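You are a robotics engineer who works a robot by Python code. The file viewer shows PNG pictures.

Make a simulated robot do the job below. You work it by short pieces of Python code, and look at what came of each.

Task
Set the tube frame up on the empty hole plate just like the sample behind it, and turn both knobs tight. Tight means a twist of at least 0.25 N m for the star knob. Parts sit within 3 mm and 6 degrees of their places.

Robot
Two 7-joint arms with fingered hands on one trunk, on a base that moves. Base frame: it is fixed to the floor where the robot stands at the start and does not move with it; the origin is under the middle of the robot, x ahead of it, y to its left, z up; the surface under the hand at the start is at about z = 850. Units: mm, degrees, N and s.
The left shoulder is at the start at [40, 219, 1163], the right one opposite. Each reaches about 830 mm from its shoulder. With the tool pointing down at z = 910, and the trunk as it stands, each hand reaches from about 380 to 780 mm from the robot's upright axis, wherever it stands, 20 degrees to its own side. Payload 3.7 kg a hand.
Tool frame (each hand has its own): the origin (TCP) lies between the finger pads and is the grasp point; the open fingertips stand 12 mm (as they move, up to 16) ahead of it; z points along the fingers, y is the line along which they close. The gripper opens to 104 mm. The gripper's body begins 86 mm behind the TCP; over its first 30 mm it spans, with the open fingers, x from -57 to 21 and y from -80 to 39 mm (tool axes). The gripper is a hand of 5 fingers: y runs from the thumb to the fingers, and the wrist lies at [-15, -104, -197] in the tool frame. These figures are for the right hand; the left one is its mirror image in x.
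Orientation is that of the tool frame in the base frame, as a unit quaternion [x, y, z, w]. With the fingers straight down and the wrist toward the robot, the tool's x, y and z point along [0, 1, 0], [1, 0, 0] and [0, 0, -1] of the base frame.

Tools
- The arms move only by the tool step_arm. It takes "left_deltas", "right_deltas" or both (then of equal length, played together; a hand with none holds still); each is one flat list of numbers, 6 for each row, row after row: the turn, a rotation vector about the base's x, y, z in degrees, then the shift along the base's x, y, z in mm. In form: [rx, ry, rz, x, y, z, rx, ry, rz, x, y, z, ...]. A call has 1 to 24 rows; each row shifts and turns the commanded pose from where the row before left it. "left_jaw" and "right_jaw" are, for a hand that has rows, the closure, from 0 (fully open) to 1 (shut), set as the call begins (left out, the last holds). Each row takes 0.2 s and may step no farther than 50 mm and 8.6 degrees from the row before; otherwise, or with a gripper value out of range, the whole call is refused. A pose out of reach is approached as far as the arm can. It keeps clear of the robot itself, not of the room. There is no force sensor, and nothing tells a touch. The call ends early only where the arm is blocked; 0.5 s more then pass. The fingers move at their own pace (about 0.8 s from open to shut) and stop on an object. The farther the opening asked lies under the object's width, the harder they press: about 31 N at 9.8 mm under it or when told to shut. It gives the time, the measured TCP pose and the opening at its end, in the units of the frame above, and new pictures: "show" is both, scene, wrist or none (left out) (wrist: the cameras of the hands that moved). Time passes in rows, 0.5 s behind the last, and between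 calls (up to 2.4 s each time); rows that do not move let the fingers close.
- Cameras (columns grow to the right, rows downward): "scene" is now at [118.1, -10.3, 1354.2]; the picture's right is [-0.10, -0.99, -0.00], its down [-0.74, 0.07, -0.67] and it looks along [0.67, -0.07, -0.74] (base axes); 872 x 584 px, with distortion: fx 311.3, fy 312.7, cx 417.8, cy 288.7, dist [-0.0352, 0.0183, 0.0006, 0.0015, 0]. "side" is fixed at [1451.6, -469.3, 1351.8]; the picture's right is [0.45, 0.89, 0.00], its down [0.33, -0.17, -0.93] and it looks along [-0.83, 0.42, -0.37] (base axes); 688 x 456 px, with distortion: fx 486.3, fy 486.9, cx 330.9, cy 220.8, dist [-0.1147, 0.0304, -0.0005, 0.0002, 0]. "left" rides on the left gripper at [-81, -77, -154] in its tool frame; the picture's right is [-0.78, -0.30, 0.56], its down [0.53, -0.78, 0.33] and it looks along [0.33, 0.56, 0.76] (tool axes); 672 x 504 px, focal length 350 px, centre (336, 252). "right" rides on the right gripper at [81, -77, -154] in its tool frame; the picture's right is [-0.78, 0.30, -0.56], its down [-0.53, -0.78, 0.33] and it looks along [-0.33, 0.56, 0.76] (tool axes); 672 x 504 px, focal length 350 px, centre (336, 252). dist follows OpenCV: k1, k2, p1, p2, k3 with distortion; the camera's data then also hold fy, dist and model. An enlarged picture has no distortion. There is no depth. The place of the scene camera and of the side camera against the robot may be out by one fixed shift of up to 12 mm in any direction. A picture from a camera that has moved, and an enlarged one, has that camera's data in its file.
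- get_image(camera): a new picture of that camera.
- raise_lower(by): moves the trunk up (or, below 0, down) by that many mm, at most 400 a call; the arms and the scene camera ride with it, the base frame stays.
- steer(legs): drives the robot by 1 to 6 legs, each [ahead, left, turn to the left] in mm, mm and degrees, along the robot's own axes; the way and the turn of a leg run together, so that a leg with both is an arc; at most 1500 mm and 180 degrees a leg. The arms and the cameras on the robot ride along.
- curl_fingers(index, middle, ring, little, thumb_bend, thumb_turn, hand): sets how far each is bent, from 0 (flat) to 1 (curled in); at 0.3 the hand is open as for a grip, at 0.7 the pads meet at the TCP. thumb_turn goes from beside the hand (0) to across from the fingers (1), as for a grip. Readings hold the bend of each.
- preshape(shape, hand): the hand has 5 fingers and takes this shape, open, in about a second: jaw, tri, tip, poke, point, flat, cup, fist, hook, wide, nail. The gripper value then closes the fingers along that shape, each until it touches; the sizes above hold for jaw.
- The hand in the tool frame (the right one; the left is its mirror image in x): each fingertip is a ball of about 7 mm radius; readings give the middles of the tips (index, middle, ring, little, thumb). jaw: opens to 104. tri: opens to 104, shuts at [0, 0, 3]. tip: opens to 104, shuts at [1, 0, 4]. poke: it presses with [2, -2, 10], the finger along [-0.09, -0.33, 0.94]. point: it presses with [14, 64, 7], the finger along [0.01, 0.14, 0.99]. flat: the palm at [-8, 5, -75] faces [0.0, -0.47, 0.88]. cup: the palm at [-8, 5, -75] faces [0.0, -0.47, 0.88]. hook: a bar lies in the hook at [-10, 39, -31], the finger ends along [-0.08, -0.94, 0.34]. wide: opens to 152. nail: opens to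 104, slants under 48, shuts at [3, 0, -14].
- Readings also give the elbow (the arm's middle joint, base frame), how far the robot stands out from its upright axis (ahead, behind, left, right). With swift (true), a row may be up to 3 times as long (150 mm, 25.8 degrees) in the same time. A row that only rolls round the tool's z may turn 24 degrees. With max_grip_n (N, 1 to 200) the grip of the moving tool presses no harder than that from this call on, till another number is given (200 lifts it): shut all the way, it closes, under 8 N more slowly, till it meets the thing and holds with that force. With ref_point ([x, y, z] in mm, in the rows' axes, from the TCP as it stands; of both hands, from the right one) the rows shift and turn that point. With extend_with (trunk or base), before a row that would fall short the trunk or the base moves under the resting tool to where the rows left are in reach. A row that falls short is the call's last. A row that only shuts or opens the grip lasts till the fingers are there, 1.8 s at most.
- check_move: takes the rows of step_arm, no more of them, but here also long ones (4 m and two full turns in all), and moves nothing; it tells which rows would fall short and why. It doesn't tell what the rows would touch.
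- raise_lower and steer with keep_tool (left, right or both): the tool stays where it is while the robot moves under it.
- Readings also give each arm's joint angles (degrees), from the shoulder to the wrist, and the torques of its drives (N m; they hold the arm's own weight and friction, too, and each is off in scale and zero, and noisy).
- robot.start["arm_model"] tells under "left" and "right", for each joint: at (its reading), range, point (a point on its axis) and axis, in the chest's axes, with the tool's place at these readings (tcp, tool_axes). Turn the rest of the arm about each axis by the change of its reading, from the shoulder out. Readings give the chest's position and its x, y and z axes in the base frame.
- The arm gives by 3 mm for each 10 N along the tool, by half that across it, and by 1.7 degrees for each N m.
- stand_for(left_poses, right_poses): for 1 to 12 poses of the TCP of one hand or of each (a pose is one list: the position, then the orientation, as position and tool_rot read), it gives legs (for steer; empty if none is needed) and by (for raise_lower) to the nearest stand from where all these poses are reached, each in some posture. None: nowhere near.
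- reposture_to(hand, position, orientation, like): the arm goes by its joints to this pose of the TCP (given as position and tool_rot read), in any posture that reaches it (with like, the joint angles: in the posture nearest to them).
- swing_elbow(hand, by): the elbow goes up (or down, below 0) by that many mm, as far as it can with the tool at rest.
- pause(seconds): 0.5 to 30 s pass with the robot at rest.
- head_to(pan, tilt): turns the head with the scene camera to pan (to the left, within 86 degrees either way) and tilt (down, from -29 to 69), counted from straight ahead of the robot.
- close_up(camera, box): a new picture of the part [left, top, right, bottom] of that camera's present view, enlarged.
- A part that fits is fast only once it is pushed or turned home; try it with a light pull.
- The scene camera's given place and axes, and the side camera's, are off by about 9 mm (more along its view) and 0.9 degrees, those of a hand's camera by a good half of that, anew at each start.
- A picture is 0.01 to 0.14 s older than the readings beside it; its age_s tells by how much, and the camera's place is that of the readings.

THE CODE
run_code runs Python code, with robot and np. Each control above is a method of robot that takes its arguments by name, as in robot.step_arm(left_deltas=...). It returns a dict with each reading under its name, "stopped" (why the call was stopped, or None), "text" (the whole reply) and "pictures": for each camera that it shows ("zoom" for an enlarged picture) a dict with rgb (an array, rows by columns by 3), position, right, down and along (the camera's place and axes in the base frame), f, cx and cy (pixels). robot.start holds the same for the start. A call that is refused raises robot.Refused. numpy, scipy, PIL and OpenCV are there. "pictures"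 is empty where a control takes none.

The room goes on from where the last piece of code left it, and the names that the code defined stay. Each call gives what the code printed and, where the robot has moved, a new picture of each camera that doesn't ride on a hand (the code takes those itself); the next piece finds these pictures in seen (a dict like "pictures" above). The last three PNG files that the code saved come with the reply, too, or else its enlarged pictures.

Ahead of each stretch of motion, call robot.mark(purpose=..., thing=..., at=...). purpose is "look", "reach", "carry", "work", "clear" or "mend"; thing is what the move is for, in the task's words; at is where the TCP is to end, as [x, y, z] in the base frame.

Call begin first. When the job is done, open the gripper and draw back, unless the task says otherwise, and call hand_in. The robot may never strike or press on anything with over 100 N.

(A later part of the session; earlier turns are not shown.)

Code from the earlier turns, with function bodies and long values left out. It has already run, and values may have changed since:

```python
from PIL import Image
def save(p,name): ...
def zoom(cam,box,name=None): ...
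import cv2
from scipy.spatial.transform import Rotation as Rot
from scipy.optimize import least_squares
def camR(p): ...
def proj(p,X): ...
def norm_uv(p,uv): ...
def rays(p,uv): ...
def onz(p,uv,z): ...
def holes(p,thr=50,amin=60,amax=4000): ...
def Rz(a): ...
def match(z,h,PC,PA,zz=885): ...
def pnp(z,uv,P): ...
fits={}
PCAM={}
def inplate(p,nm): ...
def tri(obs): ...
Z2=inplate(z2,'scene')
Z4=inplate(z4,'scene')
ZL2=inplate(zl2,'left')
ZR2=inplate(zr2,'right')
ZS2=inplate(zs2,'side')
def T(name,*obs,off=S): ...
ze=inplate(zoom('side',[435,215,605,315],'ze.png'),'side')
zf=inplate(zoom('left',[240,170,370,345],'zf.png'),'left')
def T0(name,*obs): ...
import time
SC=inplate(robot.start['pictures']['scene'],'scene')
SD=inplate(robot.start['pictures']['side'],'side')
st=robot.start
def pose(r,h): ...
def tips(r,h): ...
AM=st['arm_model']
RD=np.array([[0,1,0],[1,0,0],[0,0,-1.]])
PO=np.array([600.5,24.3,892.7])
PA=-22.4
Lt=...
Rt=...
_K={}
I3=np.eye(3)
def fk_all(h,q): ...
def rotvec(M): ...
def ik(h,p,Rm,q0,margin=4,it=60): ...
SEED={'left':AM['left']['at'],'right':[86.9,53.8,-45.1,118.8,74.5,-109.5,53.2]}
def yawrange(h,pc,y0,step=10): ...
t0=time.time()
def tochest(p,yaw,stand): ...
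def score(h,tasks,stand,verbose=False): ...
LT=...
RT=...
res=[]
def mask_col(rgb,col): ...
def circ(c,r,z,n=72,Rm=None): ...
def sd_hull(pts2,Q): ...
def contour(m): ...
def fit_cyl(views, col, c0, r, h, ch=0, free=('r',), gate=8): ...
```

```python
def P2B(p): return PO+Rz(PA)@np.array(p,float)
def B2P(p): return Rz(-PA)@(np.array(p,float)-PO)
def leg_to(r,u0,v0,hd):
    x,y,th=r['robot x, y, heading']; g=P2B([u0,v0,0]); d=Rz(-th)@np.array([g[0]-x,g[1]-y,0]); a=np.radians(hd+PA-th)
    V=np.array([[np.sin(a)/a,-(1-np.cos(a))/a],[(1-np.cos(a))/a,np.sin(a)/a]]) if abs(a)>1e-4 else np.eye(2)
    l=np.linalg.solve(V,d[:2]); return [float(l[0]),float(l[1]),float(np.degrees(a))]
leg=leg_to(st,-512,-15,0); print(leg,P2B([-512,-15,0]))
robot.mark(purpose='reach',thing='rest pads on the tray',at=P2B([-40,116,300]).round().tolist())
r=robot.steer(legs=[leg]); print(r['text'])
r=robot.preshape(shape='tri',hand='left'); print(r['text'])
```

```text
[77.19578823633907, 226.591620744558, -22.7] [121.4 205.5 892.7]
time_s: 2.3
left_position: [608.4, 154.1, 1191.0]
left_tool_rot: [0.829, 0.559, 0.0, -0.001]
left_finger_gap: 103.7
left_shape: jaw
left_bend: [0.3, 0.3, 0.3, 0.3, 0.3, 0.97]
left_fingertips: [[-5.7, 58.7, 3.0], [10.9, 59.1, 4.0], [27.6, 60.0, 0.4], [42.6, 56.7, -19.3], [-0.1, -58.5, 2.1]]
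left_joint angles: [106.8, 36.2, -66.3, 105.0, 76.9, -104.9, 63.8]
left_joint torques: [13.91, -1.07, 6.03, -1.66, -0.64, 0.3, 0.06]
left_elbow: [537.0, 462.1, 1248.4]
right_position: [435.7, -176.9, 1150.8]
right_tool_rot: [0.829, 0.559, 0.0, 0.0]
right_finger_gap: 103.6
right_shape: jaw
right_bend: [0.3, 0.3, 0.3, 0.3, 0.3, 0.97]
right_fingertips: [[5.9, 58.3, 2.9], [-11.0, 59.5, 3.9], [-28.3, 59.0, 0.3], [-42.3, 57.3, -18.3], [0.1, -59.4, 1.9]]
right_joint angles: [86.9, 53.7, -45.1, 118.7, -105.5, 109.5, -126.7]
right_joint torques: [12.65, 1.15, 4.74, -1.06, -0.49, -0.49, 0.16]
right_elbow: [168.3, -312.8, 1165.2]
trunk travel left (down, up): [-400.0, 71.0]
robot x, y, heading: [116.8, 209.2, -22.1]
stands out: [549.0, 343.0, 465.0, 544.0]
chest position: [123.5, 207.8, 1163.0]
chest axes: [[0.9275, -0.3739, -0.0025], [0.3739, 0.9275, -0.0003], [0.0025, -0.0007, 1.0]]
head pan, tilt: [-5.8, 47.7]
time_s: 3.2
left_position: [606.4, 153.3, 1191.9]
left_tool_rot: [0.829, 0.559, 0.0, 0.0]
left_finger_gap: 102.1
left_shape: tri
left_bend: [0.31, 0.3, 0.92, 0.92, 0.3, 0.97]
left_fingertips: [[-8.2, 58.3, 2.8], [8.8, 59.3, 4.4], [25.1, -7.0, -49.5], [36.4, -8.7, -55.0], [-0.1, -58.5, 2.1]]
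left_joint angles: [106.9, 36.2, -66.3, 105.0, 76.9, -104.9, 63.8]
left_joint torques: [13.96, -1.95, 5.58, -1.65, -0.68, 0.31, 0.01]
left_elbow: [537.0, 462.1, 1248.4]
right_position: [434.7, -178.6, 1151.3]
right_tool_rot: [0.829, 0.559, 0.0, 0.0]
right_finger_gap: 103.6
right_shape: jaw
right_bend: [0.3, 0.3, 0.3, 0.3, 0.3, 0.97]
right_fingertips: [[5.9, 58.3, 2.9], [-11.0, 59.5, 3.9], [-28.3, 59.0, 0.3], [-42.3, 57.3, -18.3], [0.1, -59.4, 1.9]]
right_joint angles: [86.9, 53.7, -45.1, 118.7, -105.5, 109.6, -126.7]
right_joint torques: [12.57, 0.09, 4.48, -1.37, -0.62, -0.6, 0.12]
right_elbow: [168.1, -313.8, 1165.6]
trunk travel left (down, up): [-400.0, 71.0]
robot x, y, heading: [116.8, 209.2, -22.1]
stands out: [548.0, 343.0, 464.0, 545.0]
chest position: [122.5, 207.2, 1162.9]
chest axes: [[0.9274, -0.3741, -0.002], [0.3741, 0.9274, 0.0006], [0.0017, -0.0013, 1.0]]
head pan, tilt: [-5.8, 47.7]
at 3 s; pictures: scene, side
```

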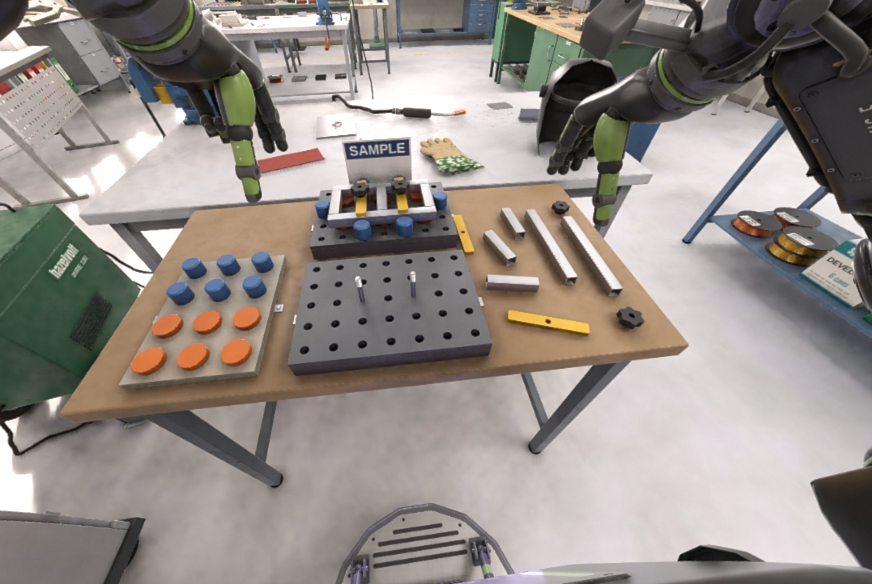

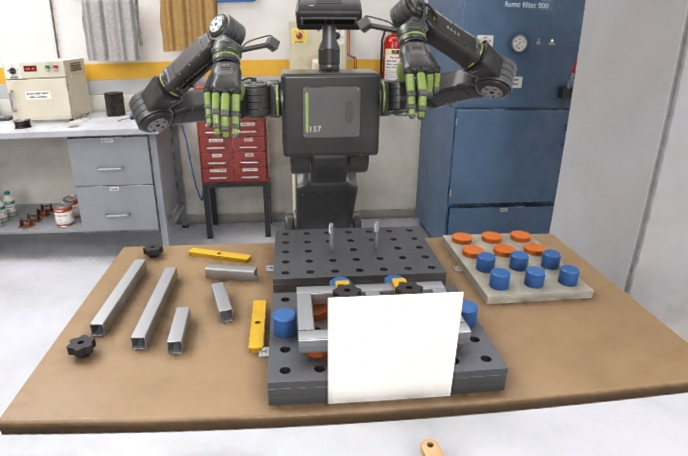

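```python
from scipy.ndimage import map_coordinates, gaussian_filter
GRID=[(u,v) for u in range(-100,101,50) for v in range(-150,151,50) if not (u==0 and abs(v)==50)]
SGRID=[(305+u,v) for u,v in ((-100,150),(-100,100),(-100,0),(-100,-100),(-100,-150),(-50,150),(-50,-150),(50,150),(50,-150),(100,150),(100,-150),(100,100),(100,-100))]
FILLED=set()
def setpose(p,Rc,c):
    q=dict(p); q['position']=np.array(c,float); q['right'],q['down'],q['along']=np.array(Rc).T; return q
def given_in_plate(p): return setpose(p,Rz(-PA)@camR(p),B2P(p['position']))
def samp(img,uv): return map_coordinates(img,[uv[...,1],uv[...,0]],order=1,mode='nearest')
def hole_edges(p,g,c,span=2.5,r0=8.0,z=0,n=36):
    a=np.linspace(0,2*np.pi,n,endpoint=False); rr=np.linspace(r0-span,r0+span,41)
    X=np.stack([c[0]+np.outer(np.cos(a),rr),c[1]+np.outer(np.sin(a),rr),np.full((n,41),float(z))],-1)
    if ((X[0,0]-p['position'])@p['along'])<20: return None
    uv=proj(p,X.reshape(-1,3)).reshape(n,41,2); Hh,W=g.shape
    if uv.min()<1 or uv[...,0].max()>W-2 or uv[...,1].max()>Hh-2: return None
    I=samp(g,uv); D=gaussian_filter(I,(0,1.5),order=(0,1)); k=D[:,2:-2].argmax(1)+2
    ins=I[:,:6].mean(1); out=I[:,-6:].mean(1)
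    ok=(ins<0.75*out)&(k>2)&(k<38)&(abs(out-np.median(out))<0.25*np.median(out))
    if ok.sum()<n*0.75: return None
    i=np.arange(n); d0,d1,d2=D[i,k-1],D[i,k],D[i,k+1]; kk=k+np.clip(0.5*(d0-d2)/(d0-2*d1+d2-1e-9),-1,1)
    r_=np.interp(kk,np.arange(41),rr); E=np.c_[c[0]+r_*np.cos(a),c[1]+r_*np.sin(a)][ok]
    for _ in range(2):
        A_=np.c_[2*E,np.ones(len(E))]; s=np.linalg.lstsq(A_,(E**2).sum(1),rcond=None)[0]; cc=s[:2]; rad=np.sqrt(s[2]+cc@cc)
        e=np.linalg.norm(E-cc,axis=1)-rad; keep=abs(e)<max(2.5*e.std(),0.15); E=E[keep]
    if e.std()>0.45 or abs(rad-r0)>0.9: return None
    return cc
def solve_pose(p,P,uv,prior=None):
    R0=camR(p); c0=np.array(p['position']); n=norm_uv(p,uv)
    def f(x):
        Rc=cv2.Rodrigues(x[:3]/1000)[0]@R0; Y=(P-(c0+x[3:]))@Rc
        return np.r_[((Y[:,:2]/Y[:,2:]-n)*p['f']).ravel(),x*(prior or 1e-4)]
    s=least_squares(f,np.zeros(6),loss='soft_l1',f_scale=0.3)
    return setpose(p,cv2.Rodrigues(s.x[:3]/1000)[0]@R0,c0+s.x[3:]),np.sqrt((s.fun[:-6]**2).mean())
def register(p,coarse=True,verbose=False):
    G=np.array([g for g in GRID if g not in FILLED]+SGRID,float); G3=np.c_[G,np.zeros(len(G))]
    if coarse:
        h=holes(p,amin=20,amax=9000)
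        if len(h)>=3:
            X=onz(p,h[:,:2],0)[:,:2]; D=X[:,None]-G[None]; d=np.linalg.norm(D,axis=2); j=d.argmin(1); k=d.min(1)<22
            if k.sum()>=3:
                off=np.median(D[np.arange(len(X)),j][k],0); k&=np.linalg.norm(D[np.arange(len(X)),j]-off,axis=1)<7
                if k.sum()>=3: p,_=solve_pose(p,G3[j[k]],h[k,:2],prior=0.01 if k.sum()>=6 else 0.1)
    g=gaussian_filter(np.asarray(p['rgb']).astype(float).mean(2),0.6)
    for it in range(2):
        P=[];UV=[]
        for c in G:
            cc=hole_edges(p,g,c)
            if cc is not None: P.append([*c,0]); UV.append(proj(p,[*cc,0])[0])
        if len(P)<4: p['n']=len(P); p['rms']=9; return p
        p,rms=solve_pose(p,np.array(P),np.array(UV),prior=0.002)
    p['n']=len(P); p['rms']=round(float(rms),2); p['used']=np.array(P)[:,:2]
    return p
CORR={}   # per camera: true pose relative to the given one, in the camera's own axes
def guess(cam,p):
    q=given_in_plate(p)
    if cam in CORR:
        dR,dt=CORR[cam]; q=setpose(q,camR(q)@dR,q['position']+camR(q)@dt)
    return q
CUR={}
def box_for(q,pts,pad=6,minw=0):
    uv=proj(q,pts); Hh,W=q['rgb'].shape[:2]; lo=uv.min(0)-pad; hi=uv.max(0)+pad
    m=(lo+hi)/2; hw=np.maximum((hi-lo)/2,[minw/2,minw/2*Hh/W]); lo=m-hw; hi=m+hw
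    return [float(max(0,lo[0])),float(max(0,lo[1])),float(min(W-1,hi[0])),float(min(Hh-1,hi[1]))]
def grab(cam,reg=True):
    p=robot.get_image(camera=cam)['pictures'][cam]
    if cam=='side': CUR[cam]=setpose(p,*PCAM['side']); return CUR[cam]
    q=guess(cam,p); q['raw']=p
    if reg:
        if cam=='scene':
            z=zoom(cam,box_for(q,[(-115,-165,0),(-115,165,0),(260,165,0),(260,-165,0)]))
            z=register(setpose(z,camR(q),q['position'])); q=setpose(q,camR(z),z['position']); q['n']=z['n']; q['rms']=z['rms']
        else: q=register(q)
    CUR[cam]=q; return q
def view(cam,c,size,name=None):
    q=CUR[cam]; c=np.array(c,float); Rc=camR(q); Hh,W=q['rgb'].shape[:2]
    pts=[c+sx*size/2*Rc[:,0]+sy*size/2*Hh/W*Rc[:,1] for sx in (-1,1) for sy in (-1,1)]
    z=zoom(cam,box_for(q,pts,pad=0,minw=W/6),name)
    return setpose(z,Rc,q['position'])
# the start pictures, registered with the finer method
for nm,z in (('scene',Z2),('left',ZL2),('right',ZR2),('side',ZS2)):
    q=register(z); print(nm,q['n'],q['rms'],q['position']-z['position'])
    g0=given_in_plate(fits[nm][2]); CORR[nm]=(camR(g0).T@camR(q),camR(g0).T@(q['position']-g0['position'])); print(CORR[nm][1],np.degrees(rotvec(CORR[nm][0])))
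for cam in ('scene','left','right','side'):
    q=grab(cam)
    if cam!='side':
        g0=guess(cam,q['raw']); print(cam,q['n'],q['rms'],q['position'],q['position']-g0['position'],np.degrees(rotvec(camR(q)@camR(g0).T)).round(2).tolist())
Image.fromarray(np.hstack([CUR['left']['rgb'],CUR['right']['rgb']])).save('hands.png')
```

```text
scene 36 0.05 [-0.2 -0.2 -0.5]
[-4.8  4.  -5.9] [0.2 0.2 1.3]
left 36 0.05 [-1.4 -0.3 -0.8]
[-5.6 -1.7 -9. ] [-0.4  0.7  0.2]
right 25 0.07 [-1.3 -0.1 -0.4]
[ 4.8 -3.7  1.7] [-0.2  0.5 -0.4]
side 32 0.08 [ 0.2 -1.2  0.2]
[-0.1  5.7  2.9] [ 0.1  0.3 -0. ]
scene 38 0.04 [-402.5  -19.   463.3] [-0.3 -2.6  0.1] [-0.01, 0.01, 0.02]
left 32 0.09 [-119.1   37.4  464.6] [ 1.8 -1.7 -0.1] [-0.01, 0.04, -0.05]
right 17 0.05 [-146.  -173.9  415.5] [ 2.9 -2.9  0.5] [-0.08, 0.12, 0.03]
at 3 s; pictures: hands.png
```

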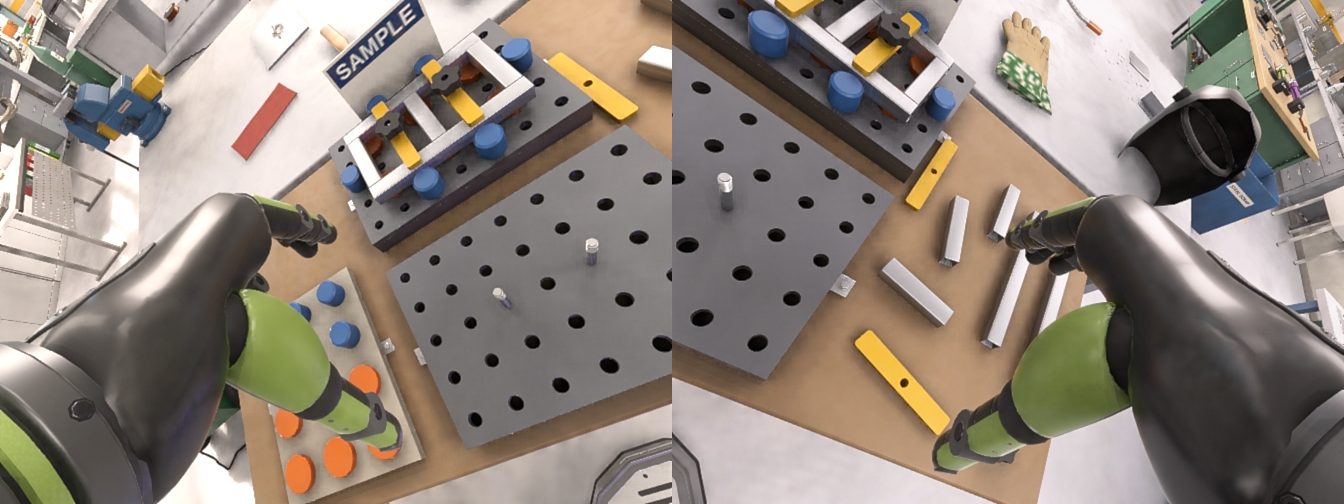

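```python
z=register(view('side',[150,0,0],460)); print(z['n'],z['rms'],z['position']-PCAM['side'][1]); PCAM['side']=(camR(z),z['position']); grab('side')
PO=PO-Rz(PA)@np.array([1.5,-2.4,0.1])
# camera in the tool frame
def toolP(r,h):
    p,Rm=pose(r,h); return B2P(p),Rz(-PA)@Rm
HE={}
for h in ('left','right'):
    p,Rm=toolP(r,h); q=CUR[h]; HE[h]=(Rm.T@camR(q),Rm.T@(q['position']-p)); print(h,HE[h][1])
def tool_from_cam(h,q=None):
    q=q or CUR[h]; Rm=camR(q)@HE[h][0].T; return q['position']-Rm@HE[h][1],Rm
def draw(p,polys=(),balls=(),col=(0,255,0),scale=1):
    im=np.ascontiguousarray(np.asarray(p['rgb']).astype(np.uint8)).copy()
    for P in polys:
        uv=proj(p,P); cv2.polylines(im,[np.round(uv*16).astype(np.int32)],True,col,1,cv2.LINE_AA,4)
    for c,rad in balls:
        d=np.array(c)-p['position']; d/=np.linalg.norm(d); a=np.cross(d,[0.3,0.2,1]); a/=np.linalg.norm(a); b=np.cross(d,a)
        t=np.linspace(0,2*np.pi,40); uv=proj(p,c+rad*(np.outer(np.cos(t),a)+np.outer(np.sin(t),b)))
        cv2.polylines(im,[np.round(uv*16).astype(np.int32)],True,(255,0,0),1,cv2.LINE_AA,4)
    return im
def mosaic(ims,name,h=450,cols=2):
    ims=[cv2.resize(np.asarray(i).astype(np.uint8),(int(round(i.shape[1]*h/i.shape[0])),h),interpolation=cv2.INTER_AREA) for i in ims]
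    rows=[np.hstack(ims[i:i+cols]) for i in range(0,len(ims),cols)]; W=max(x.shape[1] for x in rows)
    Image.fromarray(np.vstack([np.pad(x,((0,0),(0,W-x.shape[1]),(0,0))) for x in rows])).save(name)
for h in ('left','right'):
    p,Rm=tool_from_cam(h); tp=p+np.array(r[h+'_fingertips'])@Rm.T; balls=[(t,7) for t in tp]
    mosaic([draw(view(h,tp[0],70),balls=balls),draw(view(h,tp[4],70),balls=balls),draw(view('scene',p,150),balls=balls),draw(view('side',p,150),balls=balls)],h+'_tips.png')
```

```text
32 0.09 [ 0.1 -1.2 -0. ]
left [ -81.2  -77.4 -165.3]
right [  79.8  -71.  -156.8]
at 3 s; pictures: left_tips.png, right_tips.png
```

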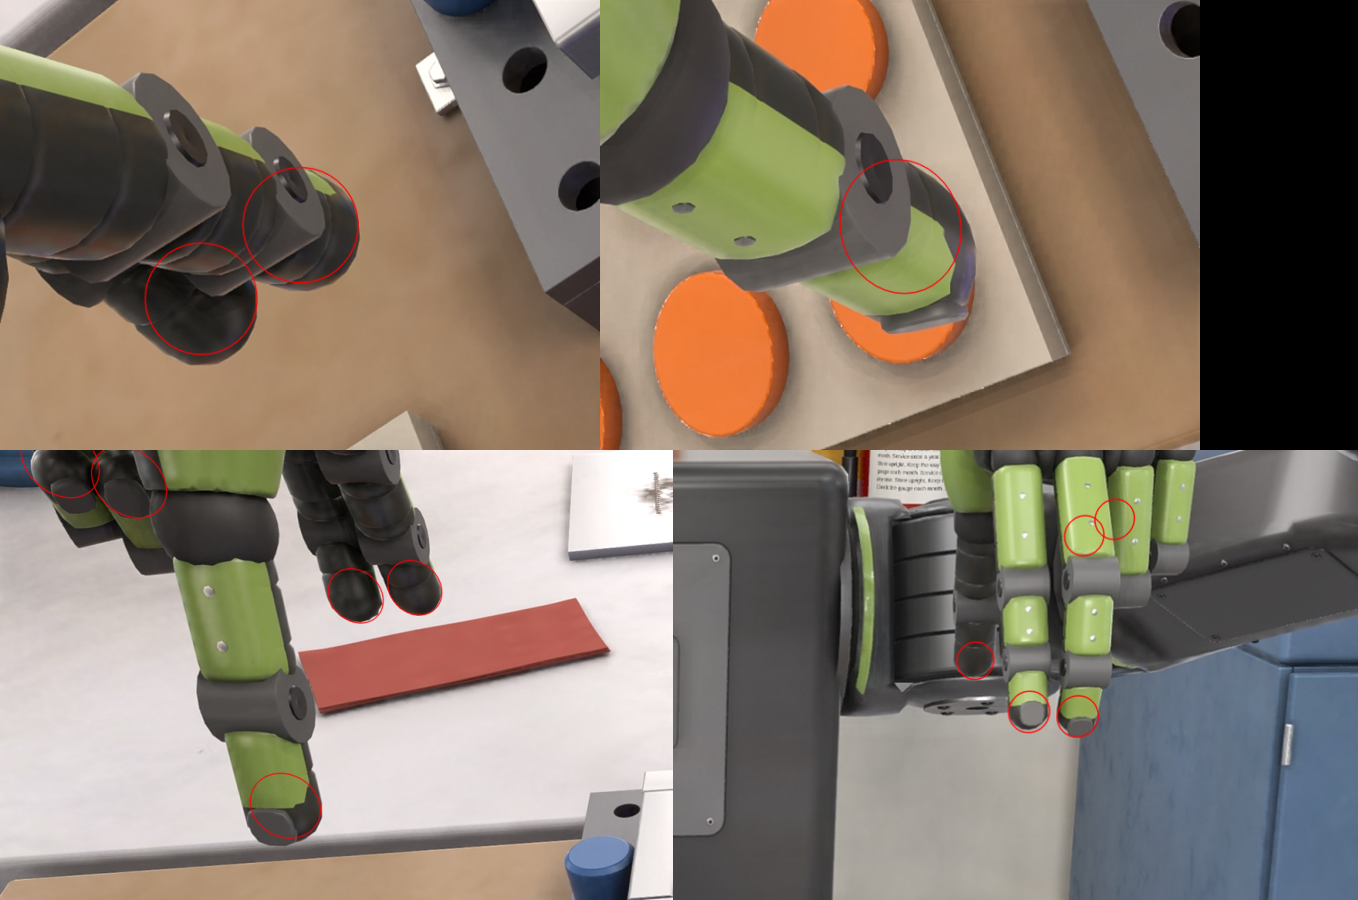

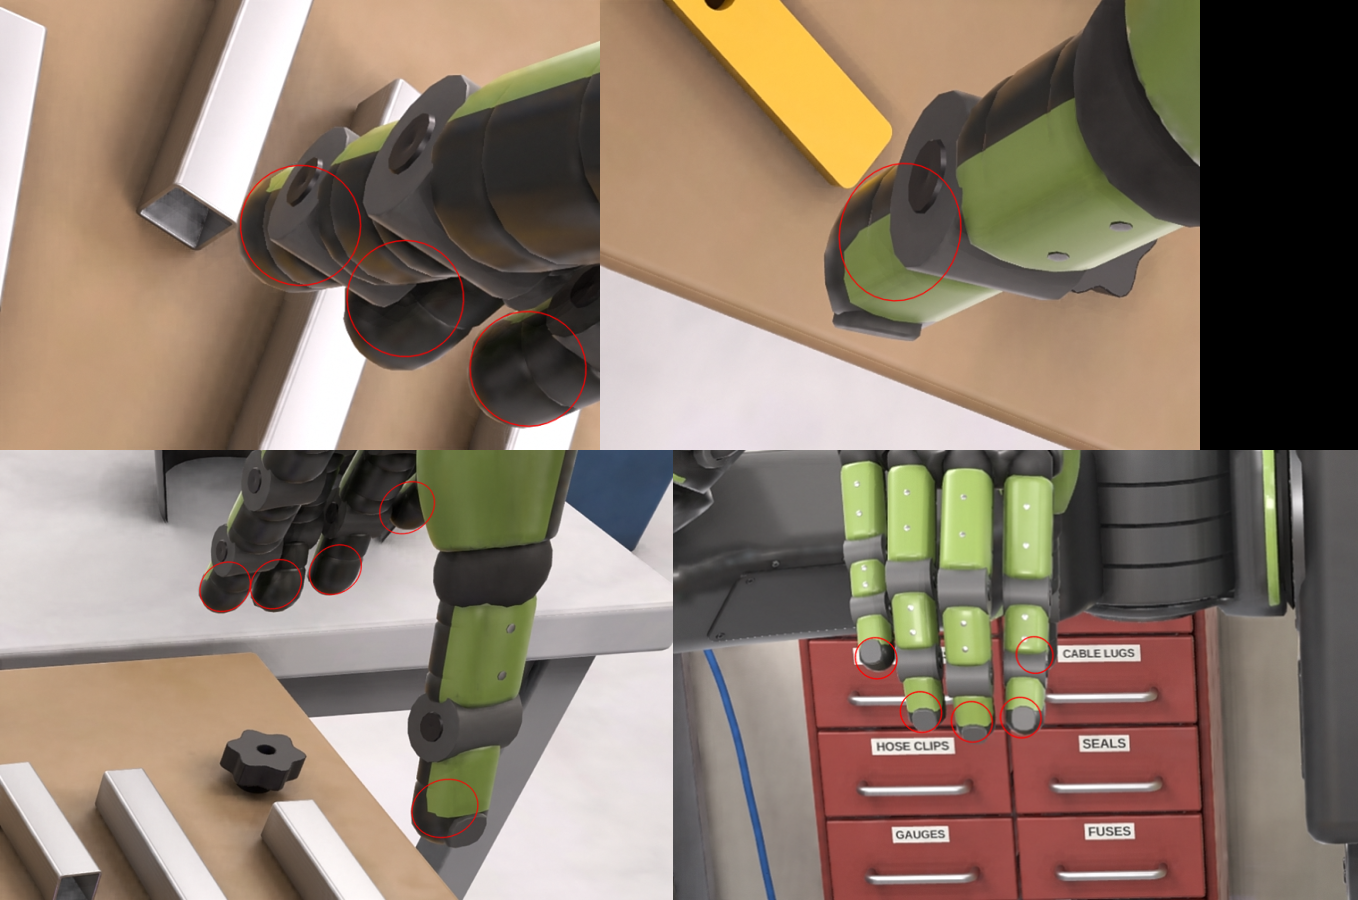

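```python
from scipy.spatial.transform import Slerp
CMD={h:tool_from_cam(h) for h in ('left','right')}     # commanded pose, kept in the plate frame
LAST=[r]; LOG=[]
def RY(yaw): return Rz(yaw)@RD
def yaw_of(Rm): return float(np.degrees(np.arctan2(Rm[1,1],Rm[0,1])))
def plan(p0,R0,wps,vmax=45,acc=14,v0=6,v1=4,rad=40,wmax=8.2):
    # wps: list of (position, rotation or None, [speed limit of the leg])
    P=[np.array(p0,float)]+[np.array(w[0],float) for w in wps]; Rs=[R0]
    for w in wps: Rs.append(Rs[-1] if len(w)<2 or w[1] is None else w[1])
    lim=[w[2] if len(w)>2 else vmax for w in wps]; n=len(wps)
    Ls=[np.linalg.norm(P[i+1]-P[i]) for i in range(n)]
    def at(t):
        i=min(int(t),n-1); f=t-i; return P[i]*(1-f)+P[i+1]*f
    ts=np.linspace(0,n,n*120+1); X=np.array([at(t) for t in ts])
    for i in range(1,n):
        a=min(rad/max(Ls[i-1],1e-6),0.5); b=min(rad/max(Ls[i],1e-6),0.5)
        k=(ts>i-a)&(ts<i+b); t=ts[k]; s=np.where(t<i,0.5*(t-i+a)/a,0.5+0.5*(t-i)/b)[:,None]
        X[k]=(1-s)**2*at(i-a)+2*s*(1-s)*P[i]+s**2*at(i+b)
    sl=Slerp(np.arange(n+1),Rot.from_matrix(np.array(Rs))); RR=sl(ts)
    dp=np.linalg.norm(np.diff(X,axis=0),axis=1); dth=np.degrees((RR[1:]*RR[:-1].inv()).magnitude())
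    ds=np.maximum(np.maximum(dp,dth*vmax/wmax),1e-6)
    v=np.array([min(vmax,lim[min(int(t),n-1)]) for t in ts],float); v[0]=min(v[0],v0); v[-1]=min(v[-1],v1)
    for i in range(1,len(v)): v[i]=min(v[i],np.sqrt(v[i-1]**2+2*acc*ds[i-1]))
    for i in range(len(v)-2,-1,-1): v[i]=min(v[i],np.sqrt(v[i+1]**2+2*acc*ds[i]))
    tt=np.r_[0,np.cumsum(ds/((v[1:]+v[:-1])/2))]; N=max(1,int(np.ceil(tt[-1]-0.02)))
    tq=np.interp(np.linspace(0,tt[-1],N+1),tt,ts)
    return np.c_[[np.interp(tq,ts,X[:,j]) for j in range(3)]].T, sl(np.clip(tq,0,n))
def rows_of(X,RR):
    Q=Rz(PA); return np.c_[np.degrees((RR[1:]*RR[:-1].inv()).as_rotvec())@Q.T,np.diff(X,axis=0)@Q.T]
def brief(r,h):
    p,Rm=toolP(r,h); print(f"t={r['time_s']} {h} read",p,'yaw %.1f'%yaw_of(Rm),'tilt',np.degrees(Rm[:2,2]),'cmd',CMD[h][0],'gap',r[h+'_finger_gap'],'q',np.round(r[h+'_joint angles']).astype(int).tolist(),'stopped:',r['stopped'])
def go(h,wps,jaw=None,grip=None,lead=0,tail=0,dry=False,check=True,**kw):
    X,RR=plan(*CMD[h],wps,**kw); rows=np.vstack([np.zeros((lead,6)),rows_of(X,RR),np.zeros((tail,6))])
    assert len(rows)<=24,len(rows)
    a={h+'_deltas':rows.ravel().round(4).tolist()}
    if check or dry:
        c=robot.check_move(**a)
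        if dry: print(len(rows),'rows',c['text']); return c
        if not okmove(c): print(c['text']); raise RuntimeError('check failed')
    if jaw is not None: a[h+'_jaw']=jaw
    if grip is not None: a['max_grip_n']=grip
    r=robot.step_arm(**a); CMD[h]=(X[-1],RR[-1].as_matrix()); LAST[0]=r; LOG.append((h,CMD[h],r)); brief(r,h)
    if r['stopped']: print(r['text']); raise RuntimeError('stopped')
    return r
c=go('left',[((-79,279,120),RY(-30)),((-79,279,22),)],dry=True,rad=60); print({k:v for k,v in c.items() if k!='text'})
```

```text
10 rows every row is in reach
left fingertips at the last pose, as now bent (base frame): [[662.0, 265.0, 912.0], [676.0, 275.0, 911.0], [649.0, 336.0, 966.0], [656.0, 345.0, 971.0], [597.0, 362.0, 914.0]]
{'stopped': None, 'every row is in reach': '', 'left fingertips at the last pose, as now bent (base frame)': [[662.0, 265.0, 912.0], [676.0, 275.0, 911.0], [649.0, 336.0, 966.0], [656.0, 345.0, 971.0], [597.0, 362.0, 914.0]], 'pictures': {}}
at 3 s; pictures: scene, side
```

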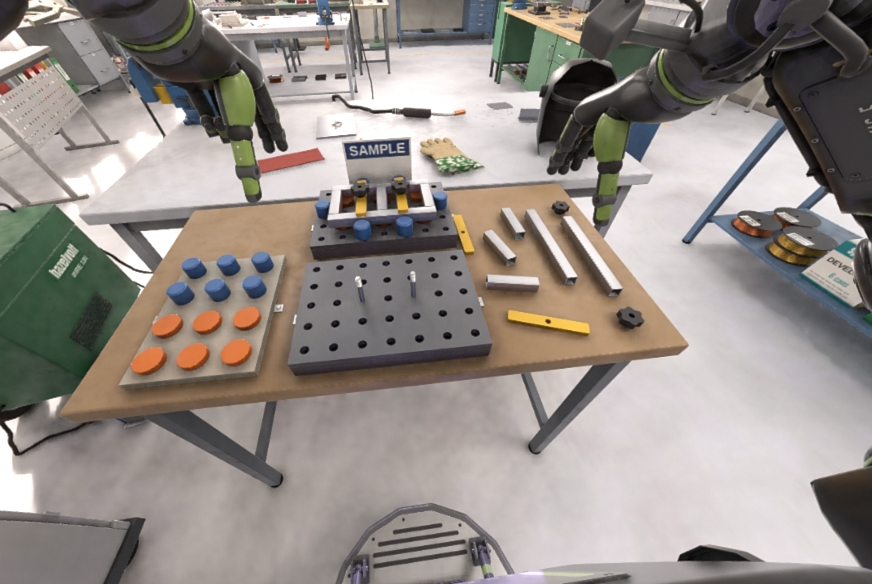

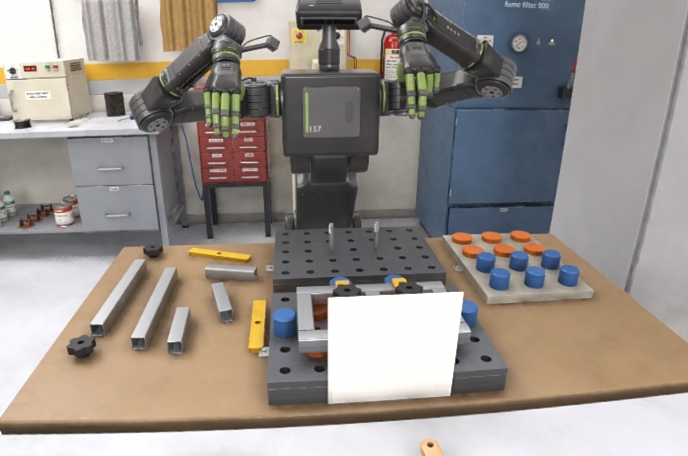

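```python
def okmove(c): return 'every row is in reach' in c['text']
def mark(purpose,thing,at): robot.mark(purpose=purpose,thing=thing,at=P2B(at).round(1).tolist())
mark('reach','orange rest pad',(-79,279,-7))
r=go('left',[((-79,279,120),RY(-30)),((-79,279,20),)],jaw=0.34,rad=60)
print(r['left_fingertips'],r['chest position'])
for cam in ('scene','left','side'):
    q=grab(cam); print(cam,q.get('n'),q.get('rms'))
p,Rm=tool_from_cam('left'); print(p,yaw_of(Rm),np.degrees(Rm[:2,2]))
tp=p+np.array(r['left_fingertips'])@Rm.T; balls=[(t,7) for t in tp]
pol=[circ([-79,279,0],25,-12),circ([-79,279,0],25,-24)]
mosaic([draw(CUR['left'],pol,balls),draw(view('left',p,150),pol,balls),draw(view('scene',p+[0,0,15],220),pol,balls),draw(view('side',p+[0,0,15],220),pol,balls)],'m.png')
```

```text
t=6.6 left read [-79.8 280.6  21.6] yaw -29.5 tilt [-0.3  0. ] cmd [-79. 279.  20.] gap 70.8 q [66, 79, -74, 119, 75, -50, 13] stopped: None
[[-8.3, 40.9, 4.7], [8.4, 41.9, 3.7], [24.6, -7.1, -55.6], [36.0, -7.3, -62.8], [-0.1, -42.3, 3.0]] [122.3, 208.8, 1163.4]
scene 37 0.04
left 10 0.05
side None None
[-80.1 278.5  22.2] -29.768841880479112 [-0.1  0. ]
at 7 s; pictures: scene, side, m.png
```

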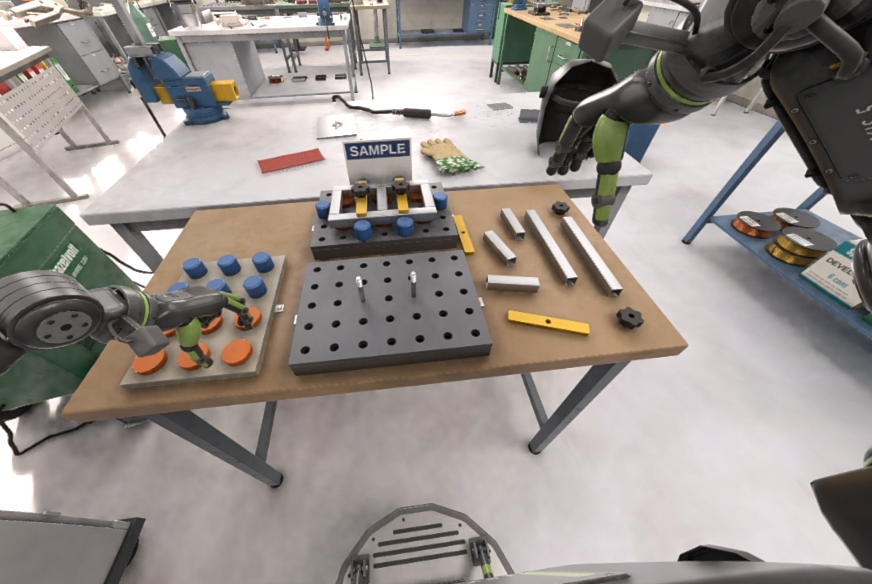

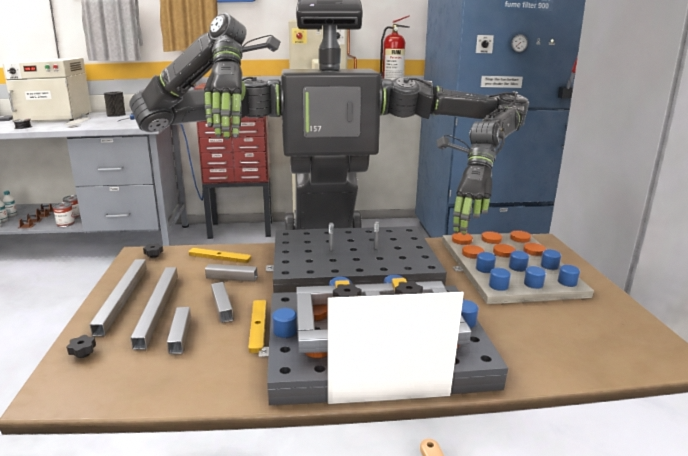

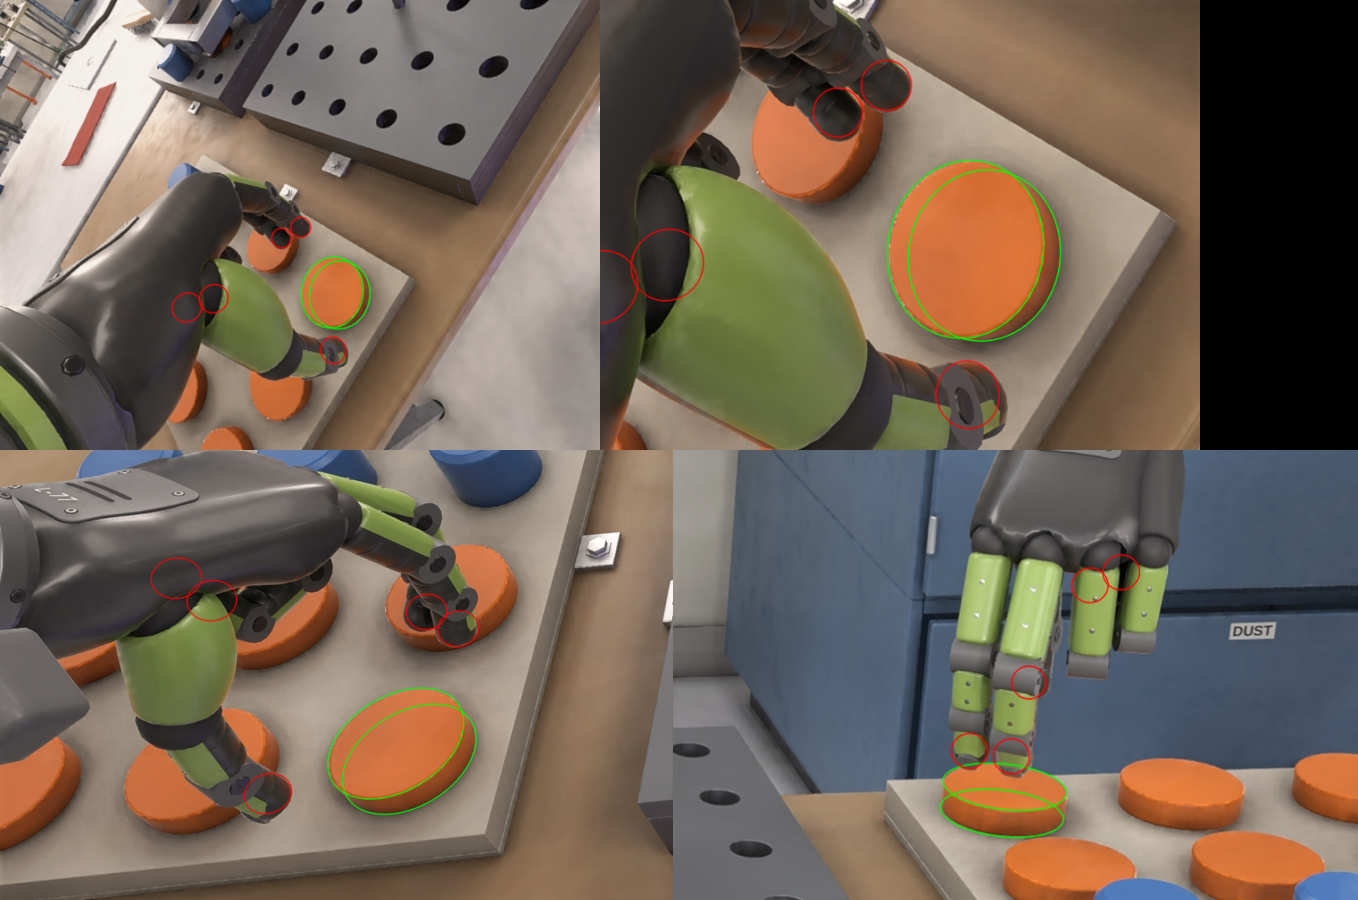

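```python
vs=view('scene',p+[0,0,15],220); vd=view('side',p+[0,0,15],220)
X,e=tri([(vs,(318*1.296,125*1.296)),(vd,((1070-673)*1.004,212*1.004))]); print('ring knuckle in tool',Rm.T@(X-p),e)
X,e=tri([(vs,(437*1.296,115*1.296)),(vd,((951-673)*1.004,207*1.004))]); print('index knuckle in tool',Rm.T@(X-p),e)
def shut(h,jaw,grip=None,n=1):
    a={h+'_deltas':[0.0]*6*n,h+'_jaw':jaw}
    if grip is not None: a['max_grip_n']=grip
    r=robot.step_arm(**a); LAST[0]=r; brief(r,h); print('  tips',r[h+'_fingertips']); return r
OFF={'left':p-CMD['left'][0]}
r=go('left',[(np.array([-79.4,279.2,-11])-OFF['left'],)],vmax=14,v0=6,v1=4)
r=shut('left',1.0,grip=20)
for cam in ('scene','left','side'):
    q=grab(cam); print(cam,q.get('n'),q.get('rms'))
p,Rm=tool_from_cam('left'); print(p,yaw_of(Rm),np.degrees(Rm[:2,2]))
tp=p+np.array(r['left_fingertips'])@Rm.T; balls=[(t,7) for t in tp]
mosaic([draw(view('left',p,110),pol,balls),draw(view('scene',p,130),pol,balls),draw(view('side',p,130),pol,balls)],'m.png')
```

```text
ring knuckle in tool [ 24.3  24.5 -32.8] [np.float64(1.7), np.float64(1.1)]
index knuckle in tool [-17.9  44.4 -35.7] [np.float64(3.1), np.float64(2.1)]
t=7.7 left read [-78.2 278.9 -12.7] yaw -29.5 tilt [-0.3  0. ] cmd [-78.3 279.7 -13.2] gap 70.8 q [62, 78, -76, 117, 71, -45, 14] stopped: None
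t=9.8 left read [-78.3 279.9 -11.9] yaw -29.7 tilt [-0.2 -0.1] cmd [-78.3 279.7 -13.2] gap 40.7 q [62, 78, -76, 118, 71, -45, 14] stopped: None
  tips [[-9.1, 27.1, 3.7], [9.2, 27.9, 3.5], [25.4, -6.9, -61.2], [36.3, -6.5, -66.9], [-0.1, -29.9, 2.9]]
scene 38 0.05
left 10 0.06
side None None
[-79.1 278.  -12. ] -29.827495692363225 [-0.1 -0.1]
at 10 s; pictures: scene, side, m.png
```

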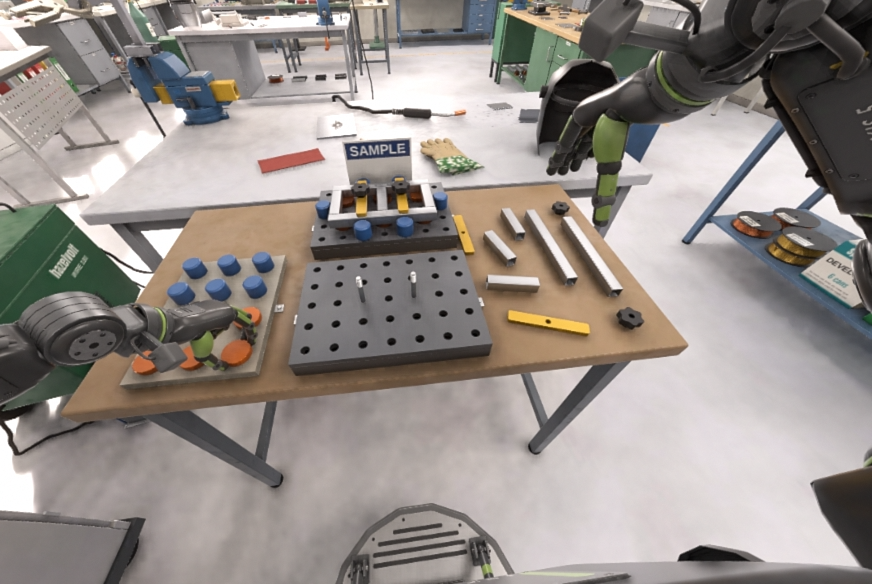

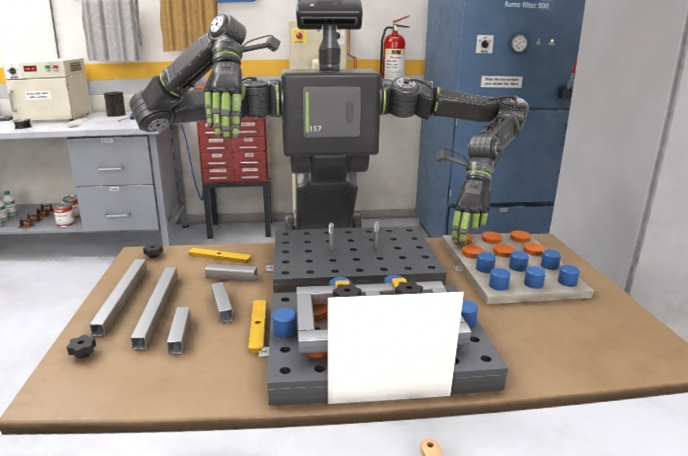

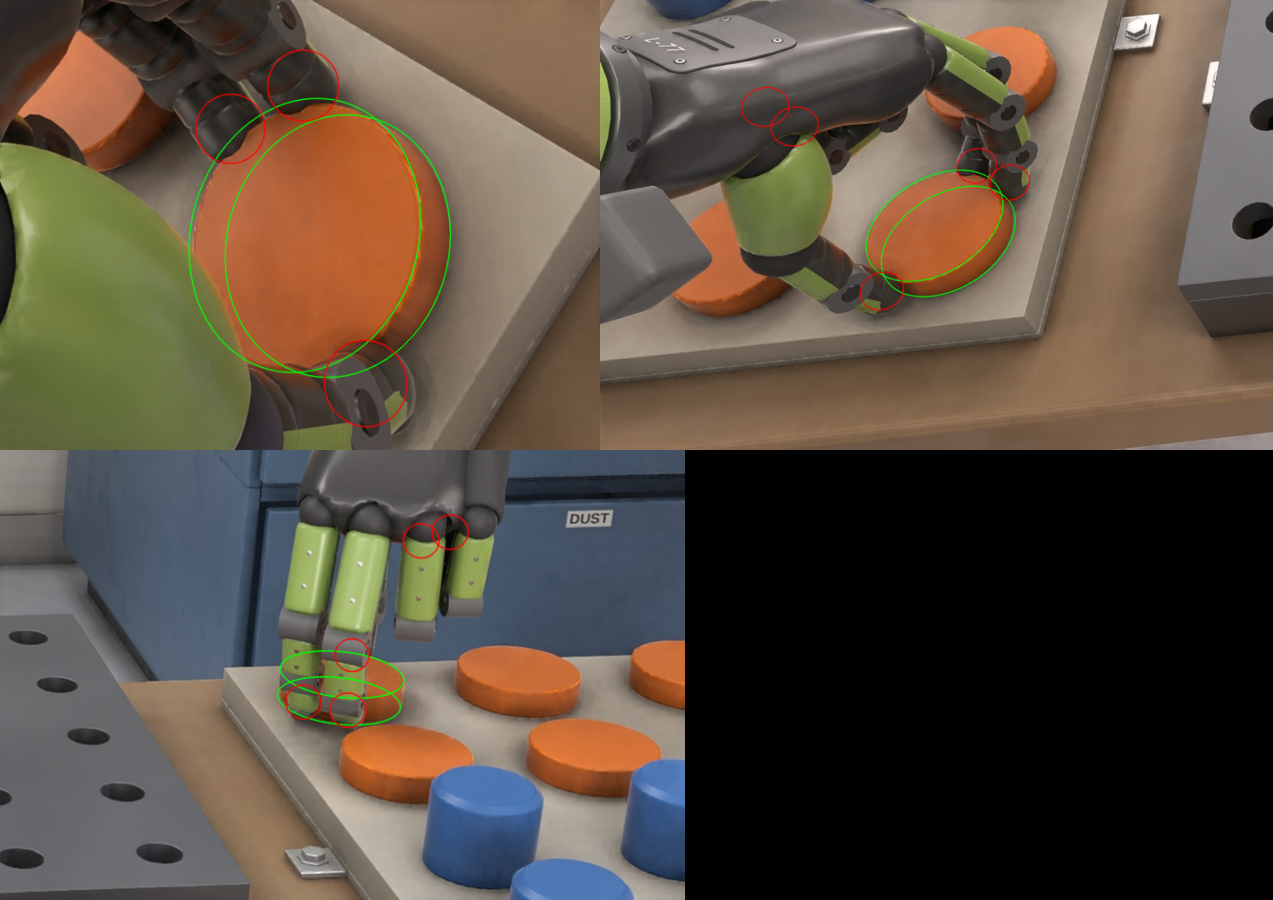

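```python
mark('carry','orange rest pad',(-50,100,12))
c0=CMD['left'][0]
r=go('left',[(c0+[0,0,66],None,22),(np.array([-50,100,54])-OFF['left'],RY(-10)),(np.array([-50,100,36])-OFF['left'],)],rad=30,v0=4)
print(r['left_fingertips'])
for cam in ('scene','left','right','side'):
    q=grab(cam); print(cam,q.get('n'),q.get('rms'))
p,Rm=tool_from_cam('left'); print(p,yaw_of(Rm),np.degrees(Rm[:2,2]))
V=[view('left',p+[0,0,-10],110),view('scene',p+[0,0,-10],130),view('side',p+[0,0,-10],130)]
pol=[circ(p,25,0),circ(p,25,-12),circ([-50,100,0],8,0)]
mosaic([draw(v,pol) for v in V]+[CUR['left']['rgb']],'m.png')
```

```text
t=12.3 left read [-49.6  99.4  35.3] yaw -10.0 tilt [0. 0.] cmd [-48.9 100.5  33.8] gap 39.4 q [74, 44, -78, 122, 46, -81, 67] stopped: None
[[-9.1, 27.1, 3.7], [9.4, 26.6, 3.7], [24.8, -4.6, -65.8], [36.7, -5.7, -70.8], [-0.7, -30.3, 2.6]]
scene 31 0.04
left 18 0.07
right 19 0.06
side None None
[-49.8  99.8  36.2] -10.078684241495393 [ 0.2 -0.1]
at 12 s; pictures: scene, side, m.png
```

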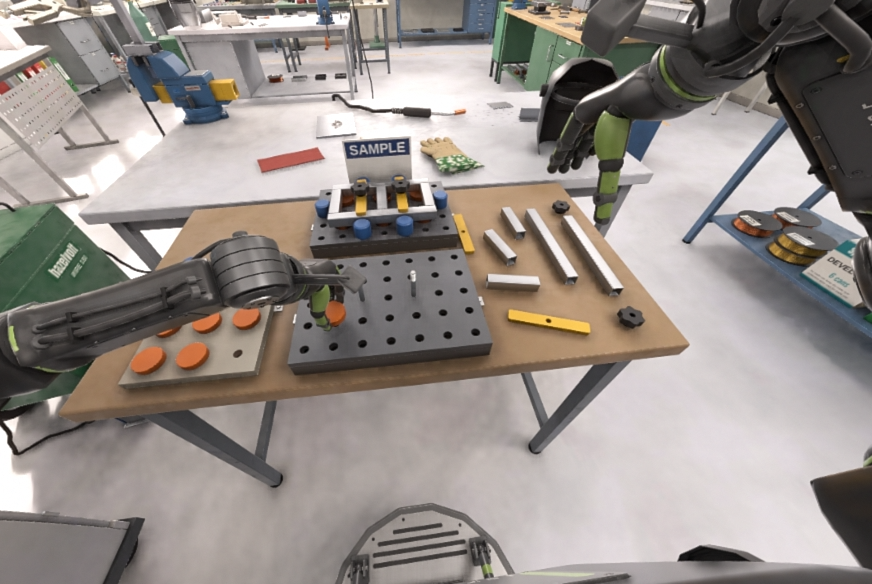

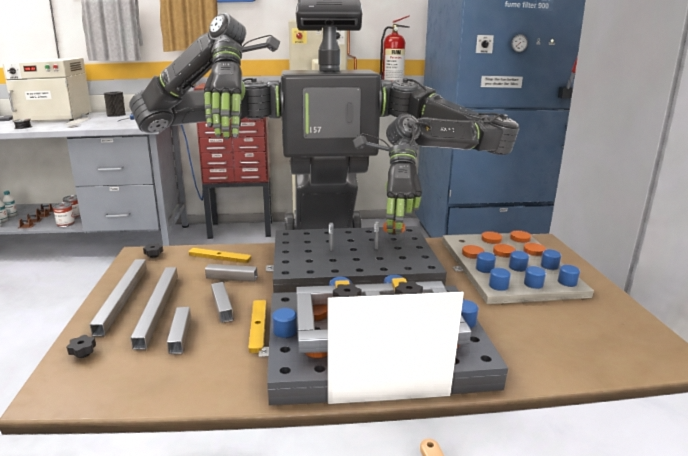

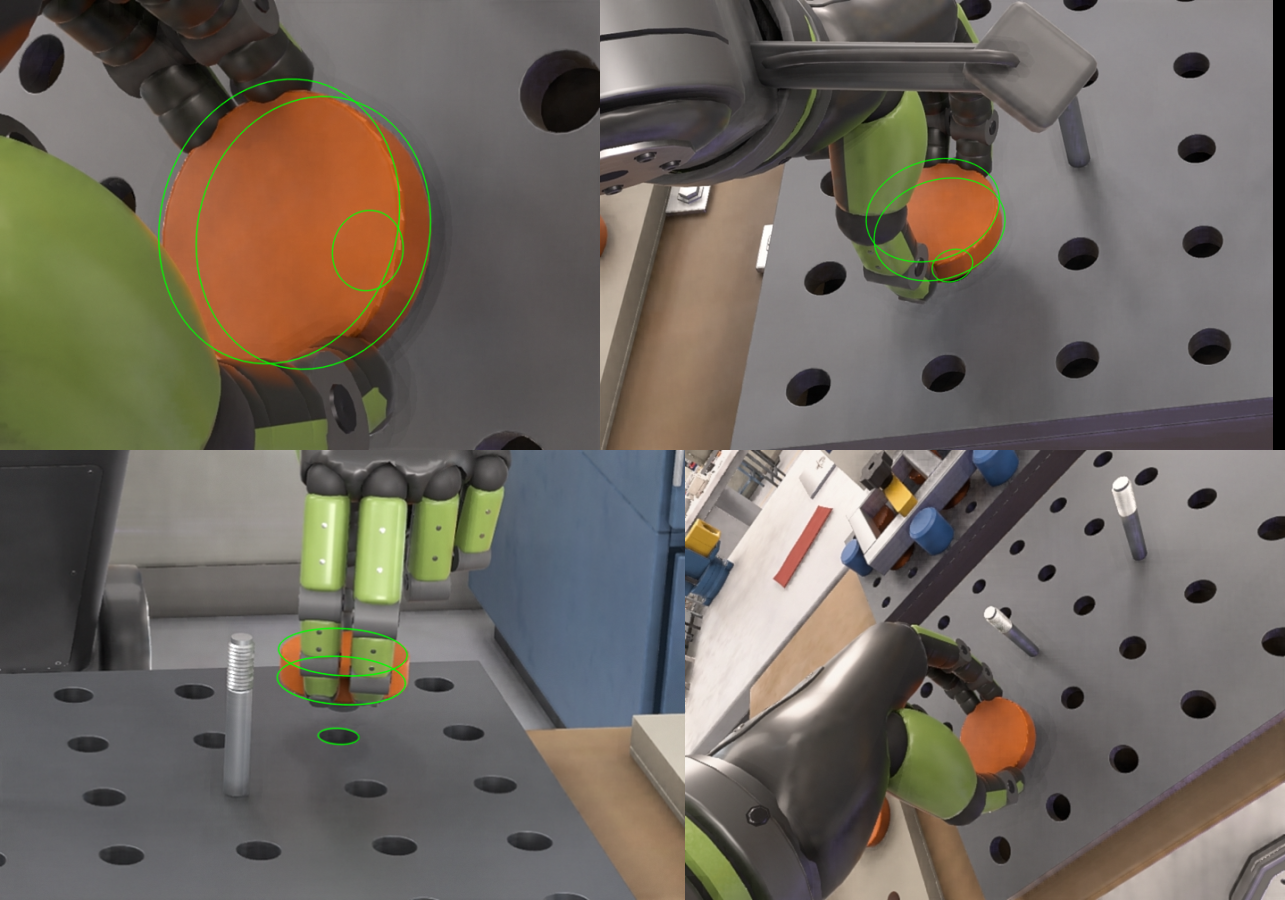

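```python
def chroma_mask(rgb,col):
    f=cv2.GaussianBlur(np.asarray(rgb).astype(np.float32),(0,0),1.0); R_,G_,B_=f[...,0],f[...,1],f[...,2]; s=R_+G_+B_+15
    if col=='orange': return ((R_-B_)/s>0.25)&((R_-G_)/s>0.15)&(R_>60)
    if col=='blue': return ((B_-R_)/s>0.14)&(B_>55)&((G_-R_)/s>0.03)
    if col=='yellow': return ((R_-B_)/s>0.30)&((G_-B_)/s>0.17)&(R_>70)&(R_>G_)
def free_contour(v,col):
    m=chroma_mask(v['rgb'],col); m=cv2.morphologyEx(m.astype(np.uint8),cv2.MORPH_CLOSE,np.ones((5,5),np.uint8)); Q=contour(m)
    if not len(Q): return Q
    g=cv2.GaussianBlur(m.astype(np.float32),(0,0),3); gy,gx=np.gradient(g); i=Q.astype(int)
    N=-np.c_[gx[i[:,1],i[:,0]],gy[i[:,1],i[:,0]]]; N/=np.linalg.norm(N,axis=1)[:,None]+1e-9
    f=np.asarray(v['rgb']).astype(float); o=np.stack([samp(f[...,k],Q+7*N) for k in range(3)],1)
    green=(o[:,1]>o[:,2]+14)&(o[:,1]>o[:,0]-4); dark=o.mean(1)<72; Hh,W=m.shape
    edge=(Q[:,0]<3)|(Q[:,1]<3)|(Q[:,0]>W-4)|(Q[:,1]>Hh-4)
    return Q[~green&~dark&~edge]
DIM={'orange':(24.6,11.6,0.3),'blue':(19.2,33.0,2.5)}
def pin_model(col,x):
    rr,hh,ch=DIM[col]
    if len(x)>5: rr,hh=x[5:7]
    Rm=cv2.Rodrigues(np.radians([x[3],x[4],0.]))[0]
    return np.vstack([circ(x[:3],rr,0,Rm=Rm),circ(x[:3],rr,hh-ch,Rm=Rm),circ(x[:3],rr-ch,hh,Rm=Rm)])
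def fit_pin(V,col,c0,size=False,gates=(3.0,1.2,0.6,0.45),tiltw=0.3):
    x=np.r_[c0,0,0].astype(float)
    if size: x=np.r_[x,DIM[col][:2]]
    C=[free_contour(v,col)[::2] for v in V]; sc=[np.linalg.norm(np.array(c0)-v['position'])/v['f'] for v in V]
    for g in gates:
        sel=[Q[abs(sd_hull(proj(v,pin_model(col,x)),Q)*s)<g] if len(Q) else Q for v,Q,s in zip(V,C,sc)]
        def f(y):
            M=pin_model(col,y)
            return np.concatenate([(sd_hull(proj(v,M),Q)+0.5)*s for v,Q,s in zip(V,sel,sc) if len(Q)]+[y[3:5]*tiltw])
        s_=least_squares(f,x,loss='soft_l1',f_scale=0.2,diff_step=1e-5 if False else None); x=s_.x
    return x,[len(q) for q in sel],round(float(np.sqrt((s_.fun[:-2]**2).mean())),2),sel
x,n,e,sel=fit_pin(V,'orange',p+[0,0,-12],size=True); print(x.round(2).tolist(),n,e)
x,n,e,sel=fit_pin(V,'orange',p+[0,0,-12]); print(x.round(2).tolist(),n,e)
def show_fit(V,col,x,sel,name='m.png'):
    ims=[]
    for v,Q in zip(V,sel):
        M=pin_model(col,x); im=draw(v,[M[:72],M[72:144]])
        for q in Q.astype(int): im[q[1],q[0]]=(255,255,255)
        ims.append(im)
    mosaic(ims,name)
show_fit(V,'orange',x,sel)
_=view('side',p+[0,0,-15],60,'side.png')
```

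```text
[-50.99, 100.78, 24.15, 0.36, -0.62, 24.8, 10.83] [146, 85, 50] 0.13
[-50.83, 100.74, 23.58, 0.68, -0.21] [145, 84, 40] 0.14
at 12 s; pictures: m.png, side.png
```

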